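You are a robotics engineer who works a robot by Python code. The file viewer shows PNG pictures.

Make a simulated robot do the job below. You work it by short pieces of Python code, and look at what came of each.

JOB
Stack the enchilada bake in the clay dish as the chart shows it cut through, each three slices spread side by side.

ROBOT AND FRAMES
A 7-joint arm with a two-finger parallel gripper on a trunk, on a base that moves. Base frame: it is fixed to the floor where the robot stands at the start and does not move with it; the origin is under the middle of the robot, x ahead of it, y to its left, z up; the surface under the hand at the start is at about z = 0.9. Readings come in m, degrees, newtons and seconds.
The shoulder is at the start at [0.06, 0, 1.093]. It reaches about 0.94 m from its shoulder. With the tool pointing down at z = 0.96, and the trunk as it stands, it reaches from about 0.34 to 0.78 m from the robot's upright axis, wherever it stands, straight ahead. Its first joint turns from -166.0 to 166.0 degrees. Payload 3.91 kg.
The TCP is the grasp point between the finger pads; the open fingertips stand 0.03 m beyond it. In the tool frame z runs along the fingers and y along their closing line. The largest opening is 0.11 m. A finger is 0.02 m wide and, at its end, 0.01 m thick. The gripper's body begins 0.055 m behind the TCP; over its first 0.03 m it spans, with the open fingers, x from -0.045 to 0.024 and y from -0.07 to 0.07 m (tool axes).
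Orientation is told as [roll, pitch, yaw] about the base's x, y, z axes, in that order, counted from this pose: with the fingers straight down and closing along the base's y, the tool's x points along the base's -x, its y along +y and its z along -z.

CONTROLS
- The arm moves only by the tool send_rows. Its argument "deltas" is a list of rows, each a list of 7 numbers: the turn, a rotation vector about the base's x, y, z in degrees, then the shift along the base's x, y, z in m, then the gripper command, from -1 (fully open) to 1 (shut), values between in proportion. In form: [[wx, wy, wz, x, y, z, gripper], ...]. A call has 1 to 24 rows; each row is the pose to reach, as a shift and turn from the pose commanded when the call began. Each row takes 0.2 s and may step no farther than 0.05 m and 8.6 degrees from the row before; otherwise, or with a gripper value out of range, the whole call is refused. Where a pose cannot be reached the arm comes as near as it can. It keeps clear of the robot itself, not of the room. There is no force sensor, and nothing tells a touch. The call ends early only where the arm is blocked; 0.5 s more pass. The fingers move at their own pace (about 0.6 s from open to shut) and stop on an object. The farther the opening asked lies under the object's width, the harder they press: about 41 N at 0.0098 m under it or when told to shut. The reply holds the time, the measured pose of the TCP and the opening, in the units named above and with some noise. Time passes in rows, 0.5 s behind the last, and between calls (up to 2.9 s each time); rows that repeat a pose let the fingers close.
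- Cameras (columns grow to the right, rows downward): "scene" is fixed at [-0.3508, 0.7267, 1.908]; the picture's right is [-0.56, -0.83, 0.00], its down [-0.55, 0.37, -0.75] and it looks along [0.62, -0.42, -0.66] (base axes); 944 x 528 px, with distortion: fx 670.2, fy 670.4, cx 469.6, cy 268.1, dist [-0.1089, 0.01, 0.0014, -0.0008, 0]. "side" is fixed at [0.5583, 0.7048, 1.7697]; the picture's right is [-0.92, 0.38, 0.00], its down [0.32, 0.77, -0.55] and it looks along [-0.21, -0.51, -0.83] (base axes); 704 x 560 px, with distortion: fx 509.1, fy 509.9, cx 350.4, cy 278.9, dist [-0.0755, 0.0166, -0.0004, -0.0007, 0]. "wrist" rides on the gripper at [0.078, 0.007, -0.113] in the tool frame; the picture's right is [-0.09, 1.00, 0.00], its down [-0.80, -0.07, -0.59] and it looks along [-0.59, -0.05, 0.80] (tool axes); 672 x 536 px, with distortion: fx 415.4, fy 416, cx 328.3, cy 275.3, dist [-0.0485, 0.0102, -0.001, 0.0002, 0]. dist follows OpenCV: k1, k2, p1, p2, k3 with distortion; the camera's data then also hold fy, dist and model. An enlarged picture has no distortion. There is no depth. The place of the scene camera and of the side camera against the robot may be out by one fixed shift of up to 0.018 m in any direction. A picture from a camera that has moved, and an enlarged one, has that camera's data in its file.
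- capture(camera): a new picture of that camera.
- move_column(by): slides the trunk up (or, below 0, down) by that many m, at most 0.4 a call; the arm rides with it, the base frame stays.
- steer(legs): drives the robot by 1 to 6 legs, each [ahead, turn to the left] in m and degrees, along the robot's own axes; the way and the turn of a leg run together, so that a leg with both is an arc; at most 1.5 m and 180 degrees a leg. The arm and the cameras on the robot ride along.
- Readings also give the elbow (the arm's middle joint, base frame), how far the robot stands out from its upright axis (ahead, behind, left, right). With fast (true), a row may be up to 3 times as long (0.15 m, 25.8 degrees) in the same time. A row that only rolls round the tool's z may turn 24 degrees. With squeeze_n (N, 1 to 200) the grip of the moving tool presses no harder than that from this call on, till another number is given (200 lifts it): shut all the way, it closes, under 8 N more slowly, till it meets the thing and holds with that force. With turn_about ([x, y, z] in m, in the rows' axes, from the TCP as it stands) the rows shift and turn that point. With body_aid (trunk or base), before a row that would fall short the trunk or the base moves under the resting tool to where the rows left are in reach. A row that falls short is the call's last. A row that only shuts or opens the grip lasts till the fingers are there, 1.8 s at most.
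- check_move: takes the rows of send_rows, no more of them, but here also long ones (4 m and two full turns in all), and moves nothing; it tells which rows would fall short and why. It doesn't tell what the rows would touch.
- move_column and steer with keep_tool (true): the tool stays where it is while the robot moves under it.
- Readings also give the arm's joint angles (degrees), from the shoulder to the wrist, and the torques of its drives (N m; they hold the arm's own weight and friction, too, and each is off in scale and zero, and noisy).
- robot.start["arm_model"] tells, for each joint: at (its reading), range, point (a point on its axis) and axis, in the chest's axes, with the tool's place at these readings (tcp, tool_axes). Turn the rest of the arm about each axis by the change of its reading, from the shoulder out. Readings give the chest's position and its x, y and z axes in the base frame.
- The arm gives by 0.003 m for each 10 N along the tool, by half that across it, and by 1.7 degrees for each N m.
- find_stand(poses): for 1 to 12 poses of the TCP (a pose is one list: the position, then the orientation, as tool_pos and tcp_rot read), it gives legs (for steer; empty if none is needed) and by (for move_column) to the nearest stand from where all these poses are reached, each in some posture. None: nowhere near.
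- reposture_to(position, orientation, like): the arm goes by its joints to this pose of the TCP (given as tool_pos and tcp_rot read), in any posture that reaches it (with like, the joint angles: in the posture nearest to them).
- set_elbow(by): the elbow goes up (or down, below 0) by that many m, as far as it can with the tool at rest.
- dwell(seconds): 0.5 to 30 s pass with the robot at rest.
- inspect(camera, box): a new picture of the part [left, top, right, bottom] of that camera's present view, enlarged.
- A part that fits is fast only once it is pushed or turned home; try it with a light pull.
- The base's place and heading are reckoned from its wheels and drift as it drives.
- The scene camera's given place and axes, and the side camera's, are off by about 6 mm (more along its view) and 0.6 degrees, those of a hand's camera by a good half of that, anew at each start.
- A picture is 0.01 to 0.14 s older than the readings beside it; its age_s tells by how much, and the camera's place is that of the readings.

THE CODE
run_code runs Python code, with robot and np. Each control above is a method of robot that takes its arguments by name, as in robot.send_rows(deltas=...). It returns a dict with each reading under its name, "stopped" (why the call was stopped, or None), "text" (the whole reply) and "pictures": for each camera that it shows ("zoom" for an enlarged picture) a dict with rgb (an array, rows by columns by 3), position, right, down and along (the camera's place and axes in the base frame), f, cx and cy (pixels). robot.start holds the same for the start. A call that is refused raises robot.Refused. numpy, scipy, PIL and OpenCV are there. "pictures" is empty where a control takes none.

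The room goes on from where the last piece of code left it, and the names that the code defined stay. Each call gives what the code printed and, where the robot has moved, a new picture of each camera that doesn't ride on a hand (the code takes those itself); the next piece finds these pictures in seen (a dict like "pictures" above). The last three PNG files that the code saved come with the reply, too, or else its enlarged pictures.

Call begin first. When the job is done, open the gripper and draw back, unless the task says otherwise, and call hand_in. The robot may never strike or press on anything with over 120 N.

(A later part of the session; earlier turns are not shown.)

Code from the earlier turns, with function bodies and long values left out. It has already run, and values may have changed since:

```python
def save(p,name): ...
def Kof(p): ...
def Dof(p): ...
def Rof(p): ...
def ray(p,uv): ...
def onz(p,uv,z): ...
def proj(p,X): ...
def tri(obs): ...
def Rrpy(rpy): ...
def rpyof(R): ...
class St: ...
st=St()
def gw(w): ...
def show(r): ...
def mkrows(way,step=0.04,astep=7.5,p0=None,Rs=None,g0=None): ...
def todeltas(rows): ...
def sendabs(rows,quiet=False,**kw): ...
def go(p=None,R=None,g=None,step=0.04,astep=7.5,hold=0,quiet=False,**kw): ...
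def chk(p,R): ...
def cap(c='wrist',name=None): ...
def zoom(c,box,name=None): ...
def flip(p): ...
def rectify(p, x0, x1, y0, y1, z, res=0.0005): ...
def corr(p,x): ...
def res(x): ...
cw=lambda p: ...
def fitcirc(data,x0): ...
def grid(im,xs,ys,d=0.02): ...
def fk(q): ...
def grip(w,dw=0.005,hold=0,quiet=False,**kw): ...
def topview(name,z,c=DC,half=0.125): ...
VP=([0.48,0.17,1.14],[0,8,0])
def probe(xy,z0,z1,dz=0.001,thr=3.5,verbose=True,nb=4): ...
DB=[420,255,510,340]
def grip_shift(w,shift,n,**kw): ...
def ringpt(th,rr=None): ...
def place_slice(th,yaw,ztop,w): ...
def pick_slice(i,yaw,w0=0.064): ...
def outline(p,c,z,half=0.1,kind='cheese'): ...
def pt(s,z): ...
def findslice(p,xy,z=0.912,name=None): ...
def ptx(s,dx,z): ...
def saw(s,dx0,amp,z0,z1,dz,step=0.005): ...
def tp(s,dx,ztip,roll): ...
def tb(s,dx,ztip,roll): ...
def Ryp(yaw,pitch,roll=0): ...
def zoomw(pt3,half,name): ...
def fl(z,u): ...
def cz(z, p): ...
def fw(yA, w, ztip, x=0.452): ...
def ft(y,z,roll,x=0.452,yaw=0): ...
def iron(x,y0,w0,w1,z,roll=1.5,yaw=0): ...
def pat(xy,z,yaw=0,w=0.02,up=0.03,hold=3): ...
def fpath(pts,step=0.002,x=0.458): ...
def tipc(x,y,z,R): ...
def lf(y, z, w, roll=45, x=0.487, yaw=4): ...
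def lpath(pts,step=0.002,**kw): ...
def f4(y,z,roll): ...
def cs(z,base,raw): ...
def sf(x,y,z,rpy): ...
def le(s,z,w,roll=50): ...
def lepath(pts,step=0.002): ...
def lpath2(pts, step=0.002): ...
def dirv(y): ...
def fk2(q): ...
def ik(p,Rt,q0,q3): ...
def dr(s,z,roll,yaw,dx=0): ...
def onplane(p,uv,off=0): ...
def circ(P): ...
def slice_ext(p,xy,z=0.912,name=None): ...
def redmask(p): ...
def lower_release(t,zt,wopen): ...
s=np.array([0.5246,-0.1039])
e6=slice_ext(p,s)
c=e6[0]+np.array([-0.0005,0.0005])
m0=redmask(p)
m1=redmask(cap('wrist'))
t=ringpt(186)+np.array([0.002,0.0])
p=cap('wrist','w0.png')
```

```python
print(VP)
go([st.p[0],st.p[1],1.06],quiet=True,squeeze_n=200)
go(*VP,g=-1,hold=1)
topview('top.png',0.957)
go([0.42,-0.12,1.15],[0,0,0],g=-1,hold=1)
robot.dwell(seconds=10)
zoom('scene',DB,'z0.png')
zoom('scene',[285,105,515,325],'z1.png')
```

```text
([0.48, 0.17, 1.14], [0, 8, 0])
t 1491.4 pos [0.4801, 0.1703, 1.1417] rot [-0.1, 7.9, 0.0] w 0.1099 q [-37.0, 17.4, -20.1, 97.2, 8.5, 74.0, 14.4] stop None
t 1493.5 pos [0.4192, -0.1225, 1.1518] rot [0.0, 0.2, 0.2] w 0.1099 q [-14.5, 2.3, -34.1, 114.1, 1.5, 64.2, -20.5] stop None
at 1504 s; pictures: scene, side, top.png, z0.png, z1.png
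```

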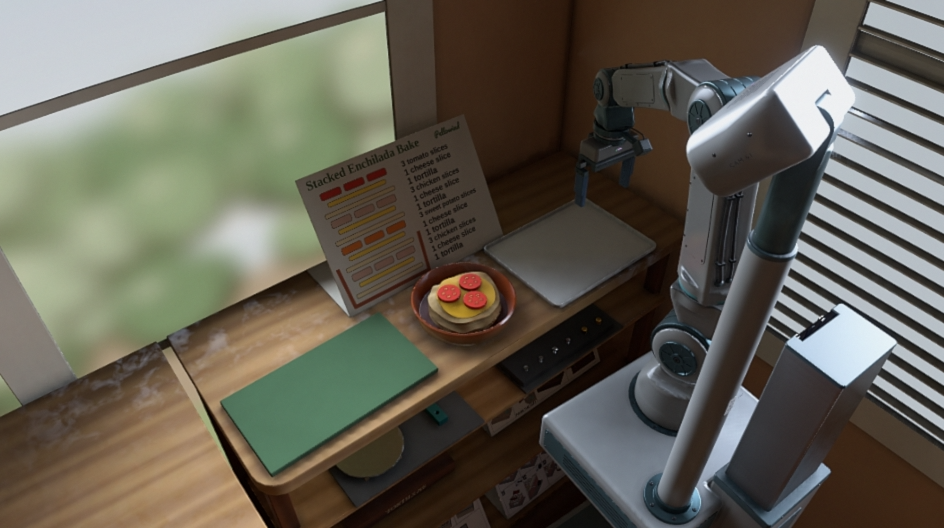

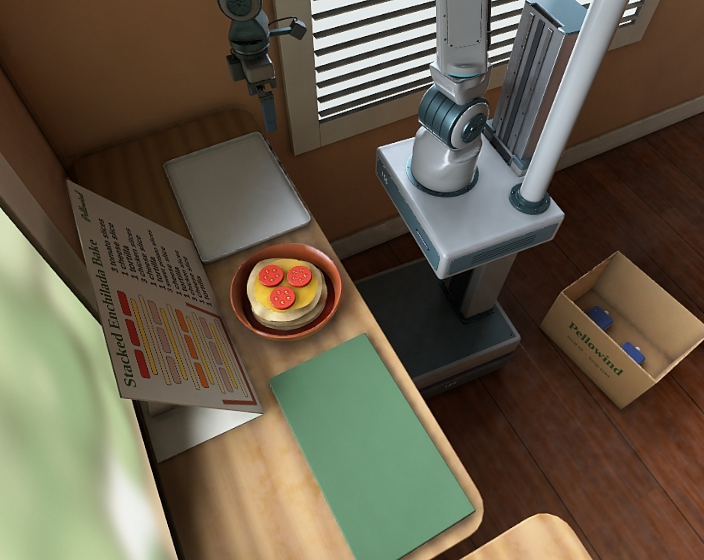

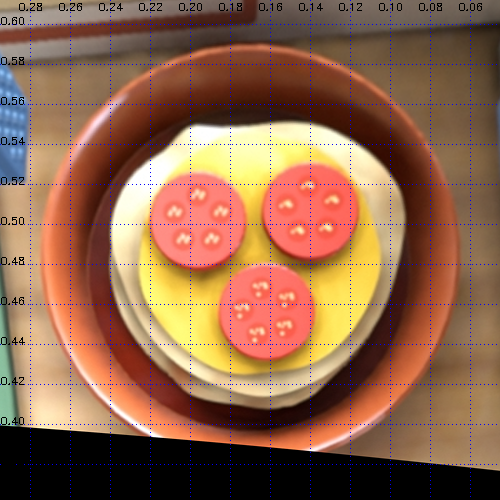

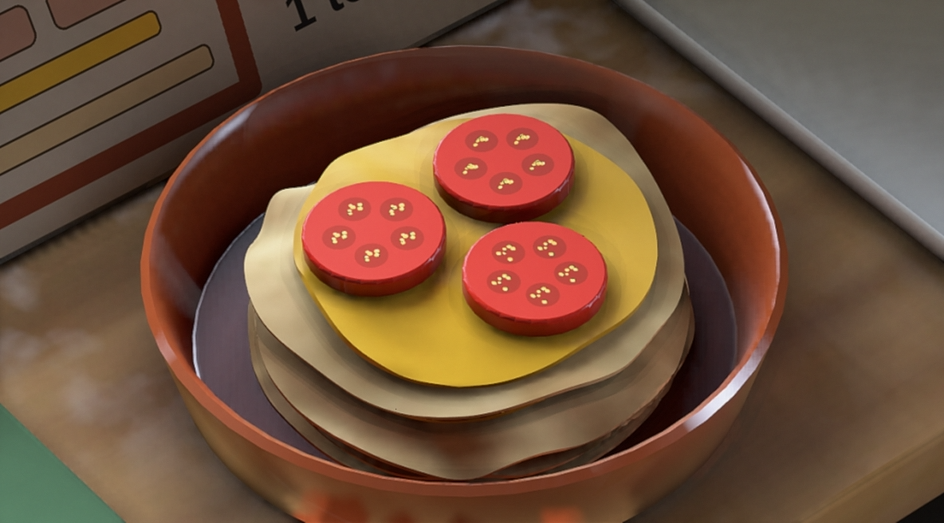

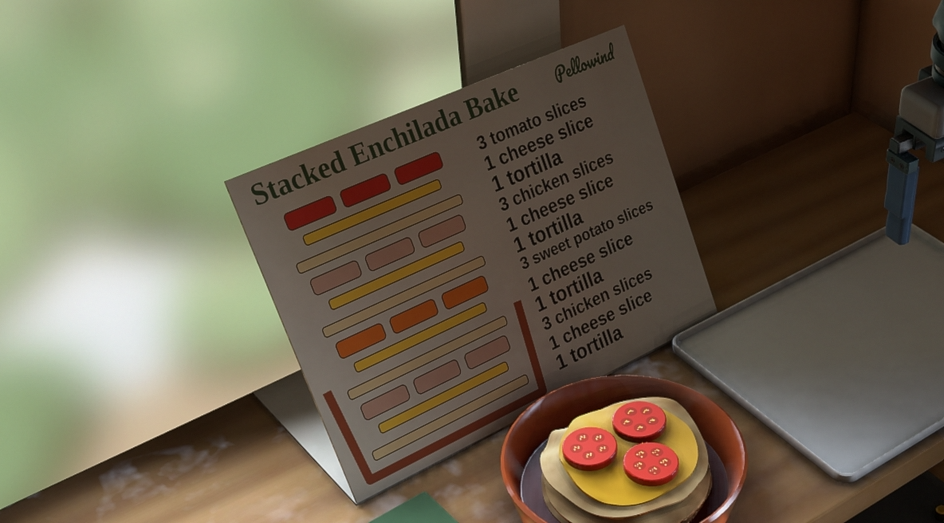

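Request:
hand_in()

```text
Handed in.
```

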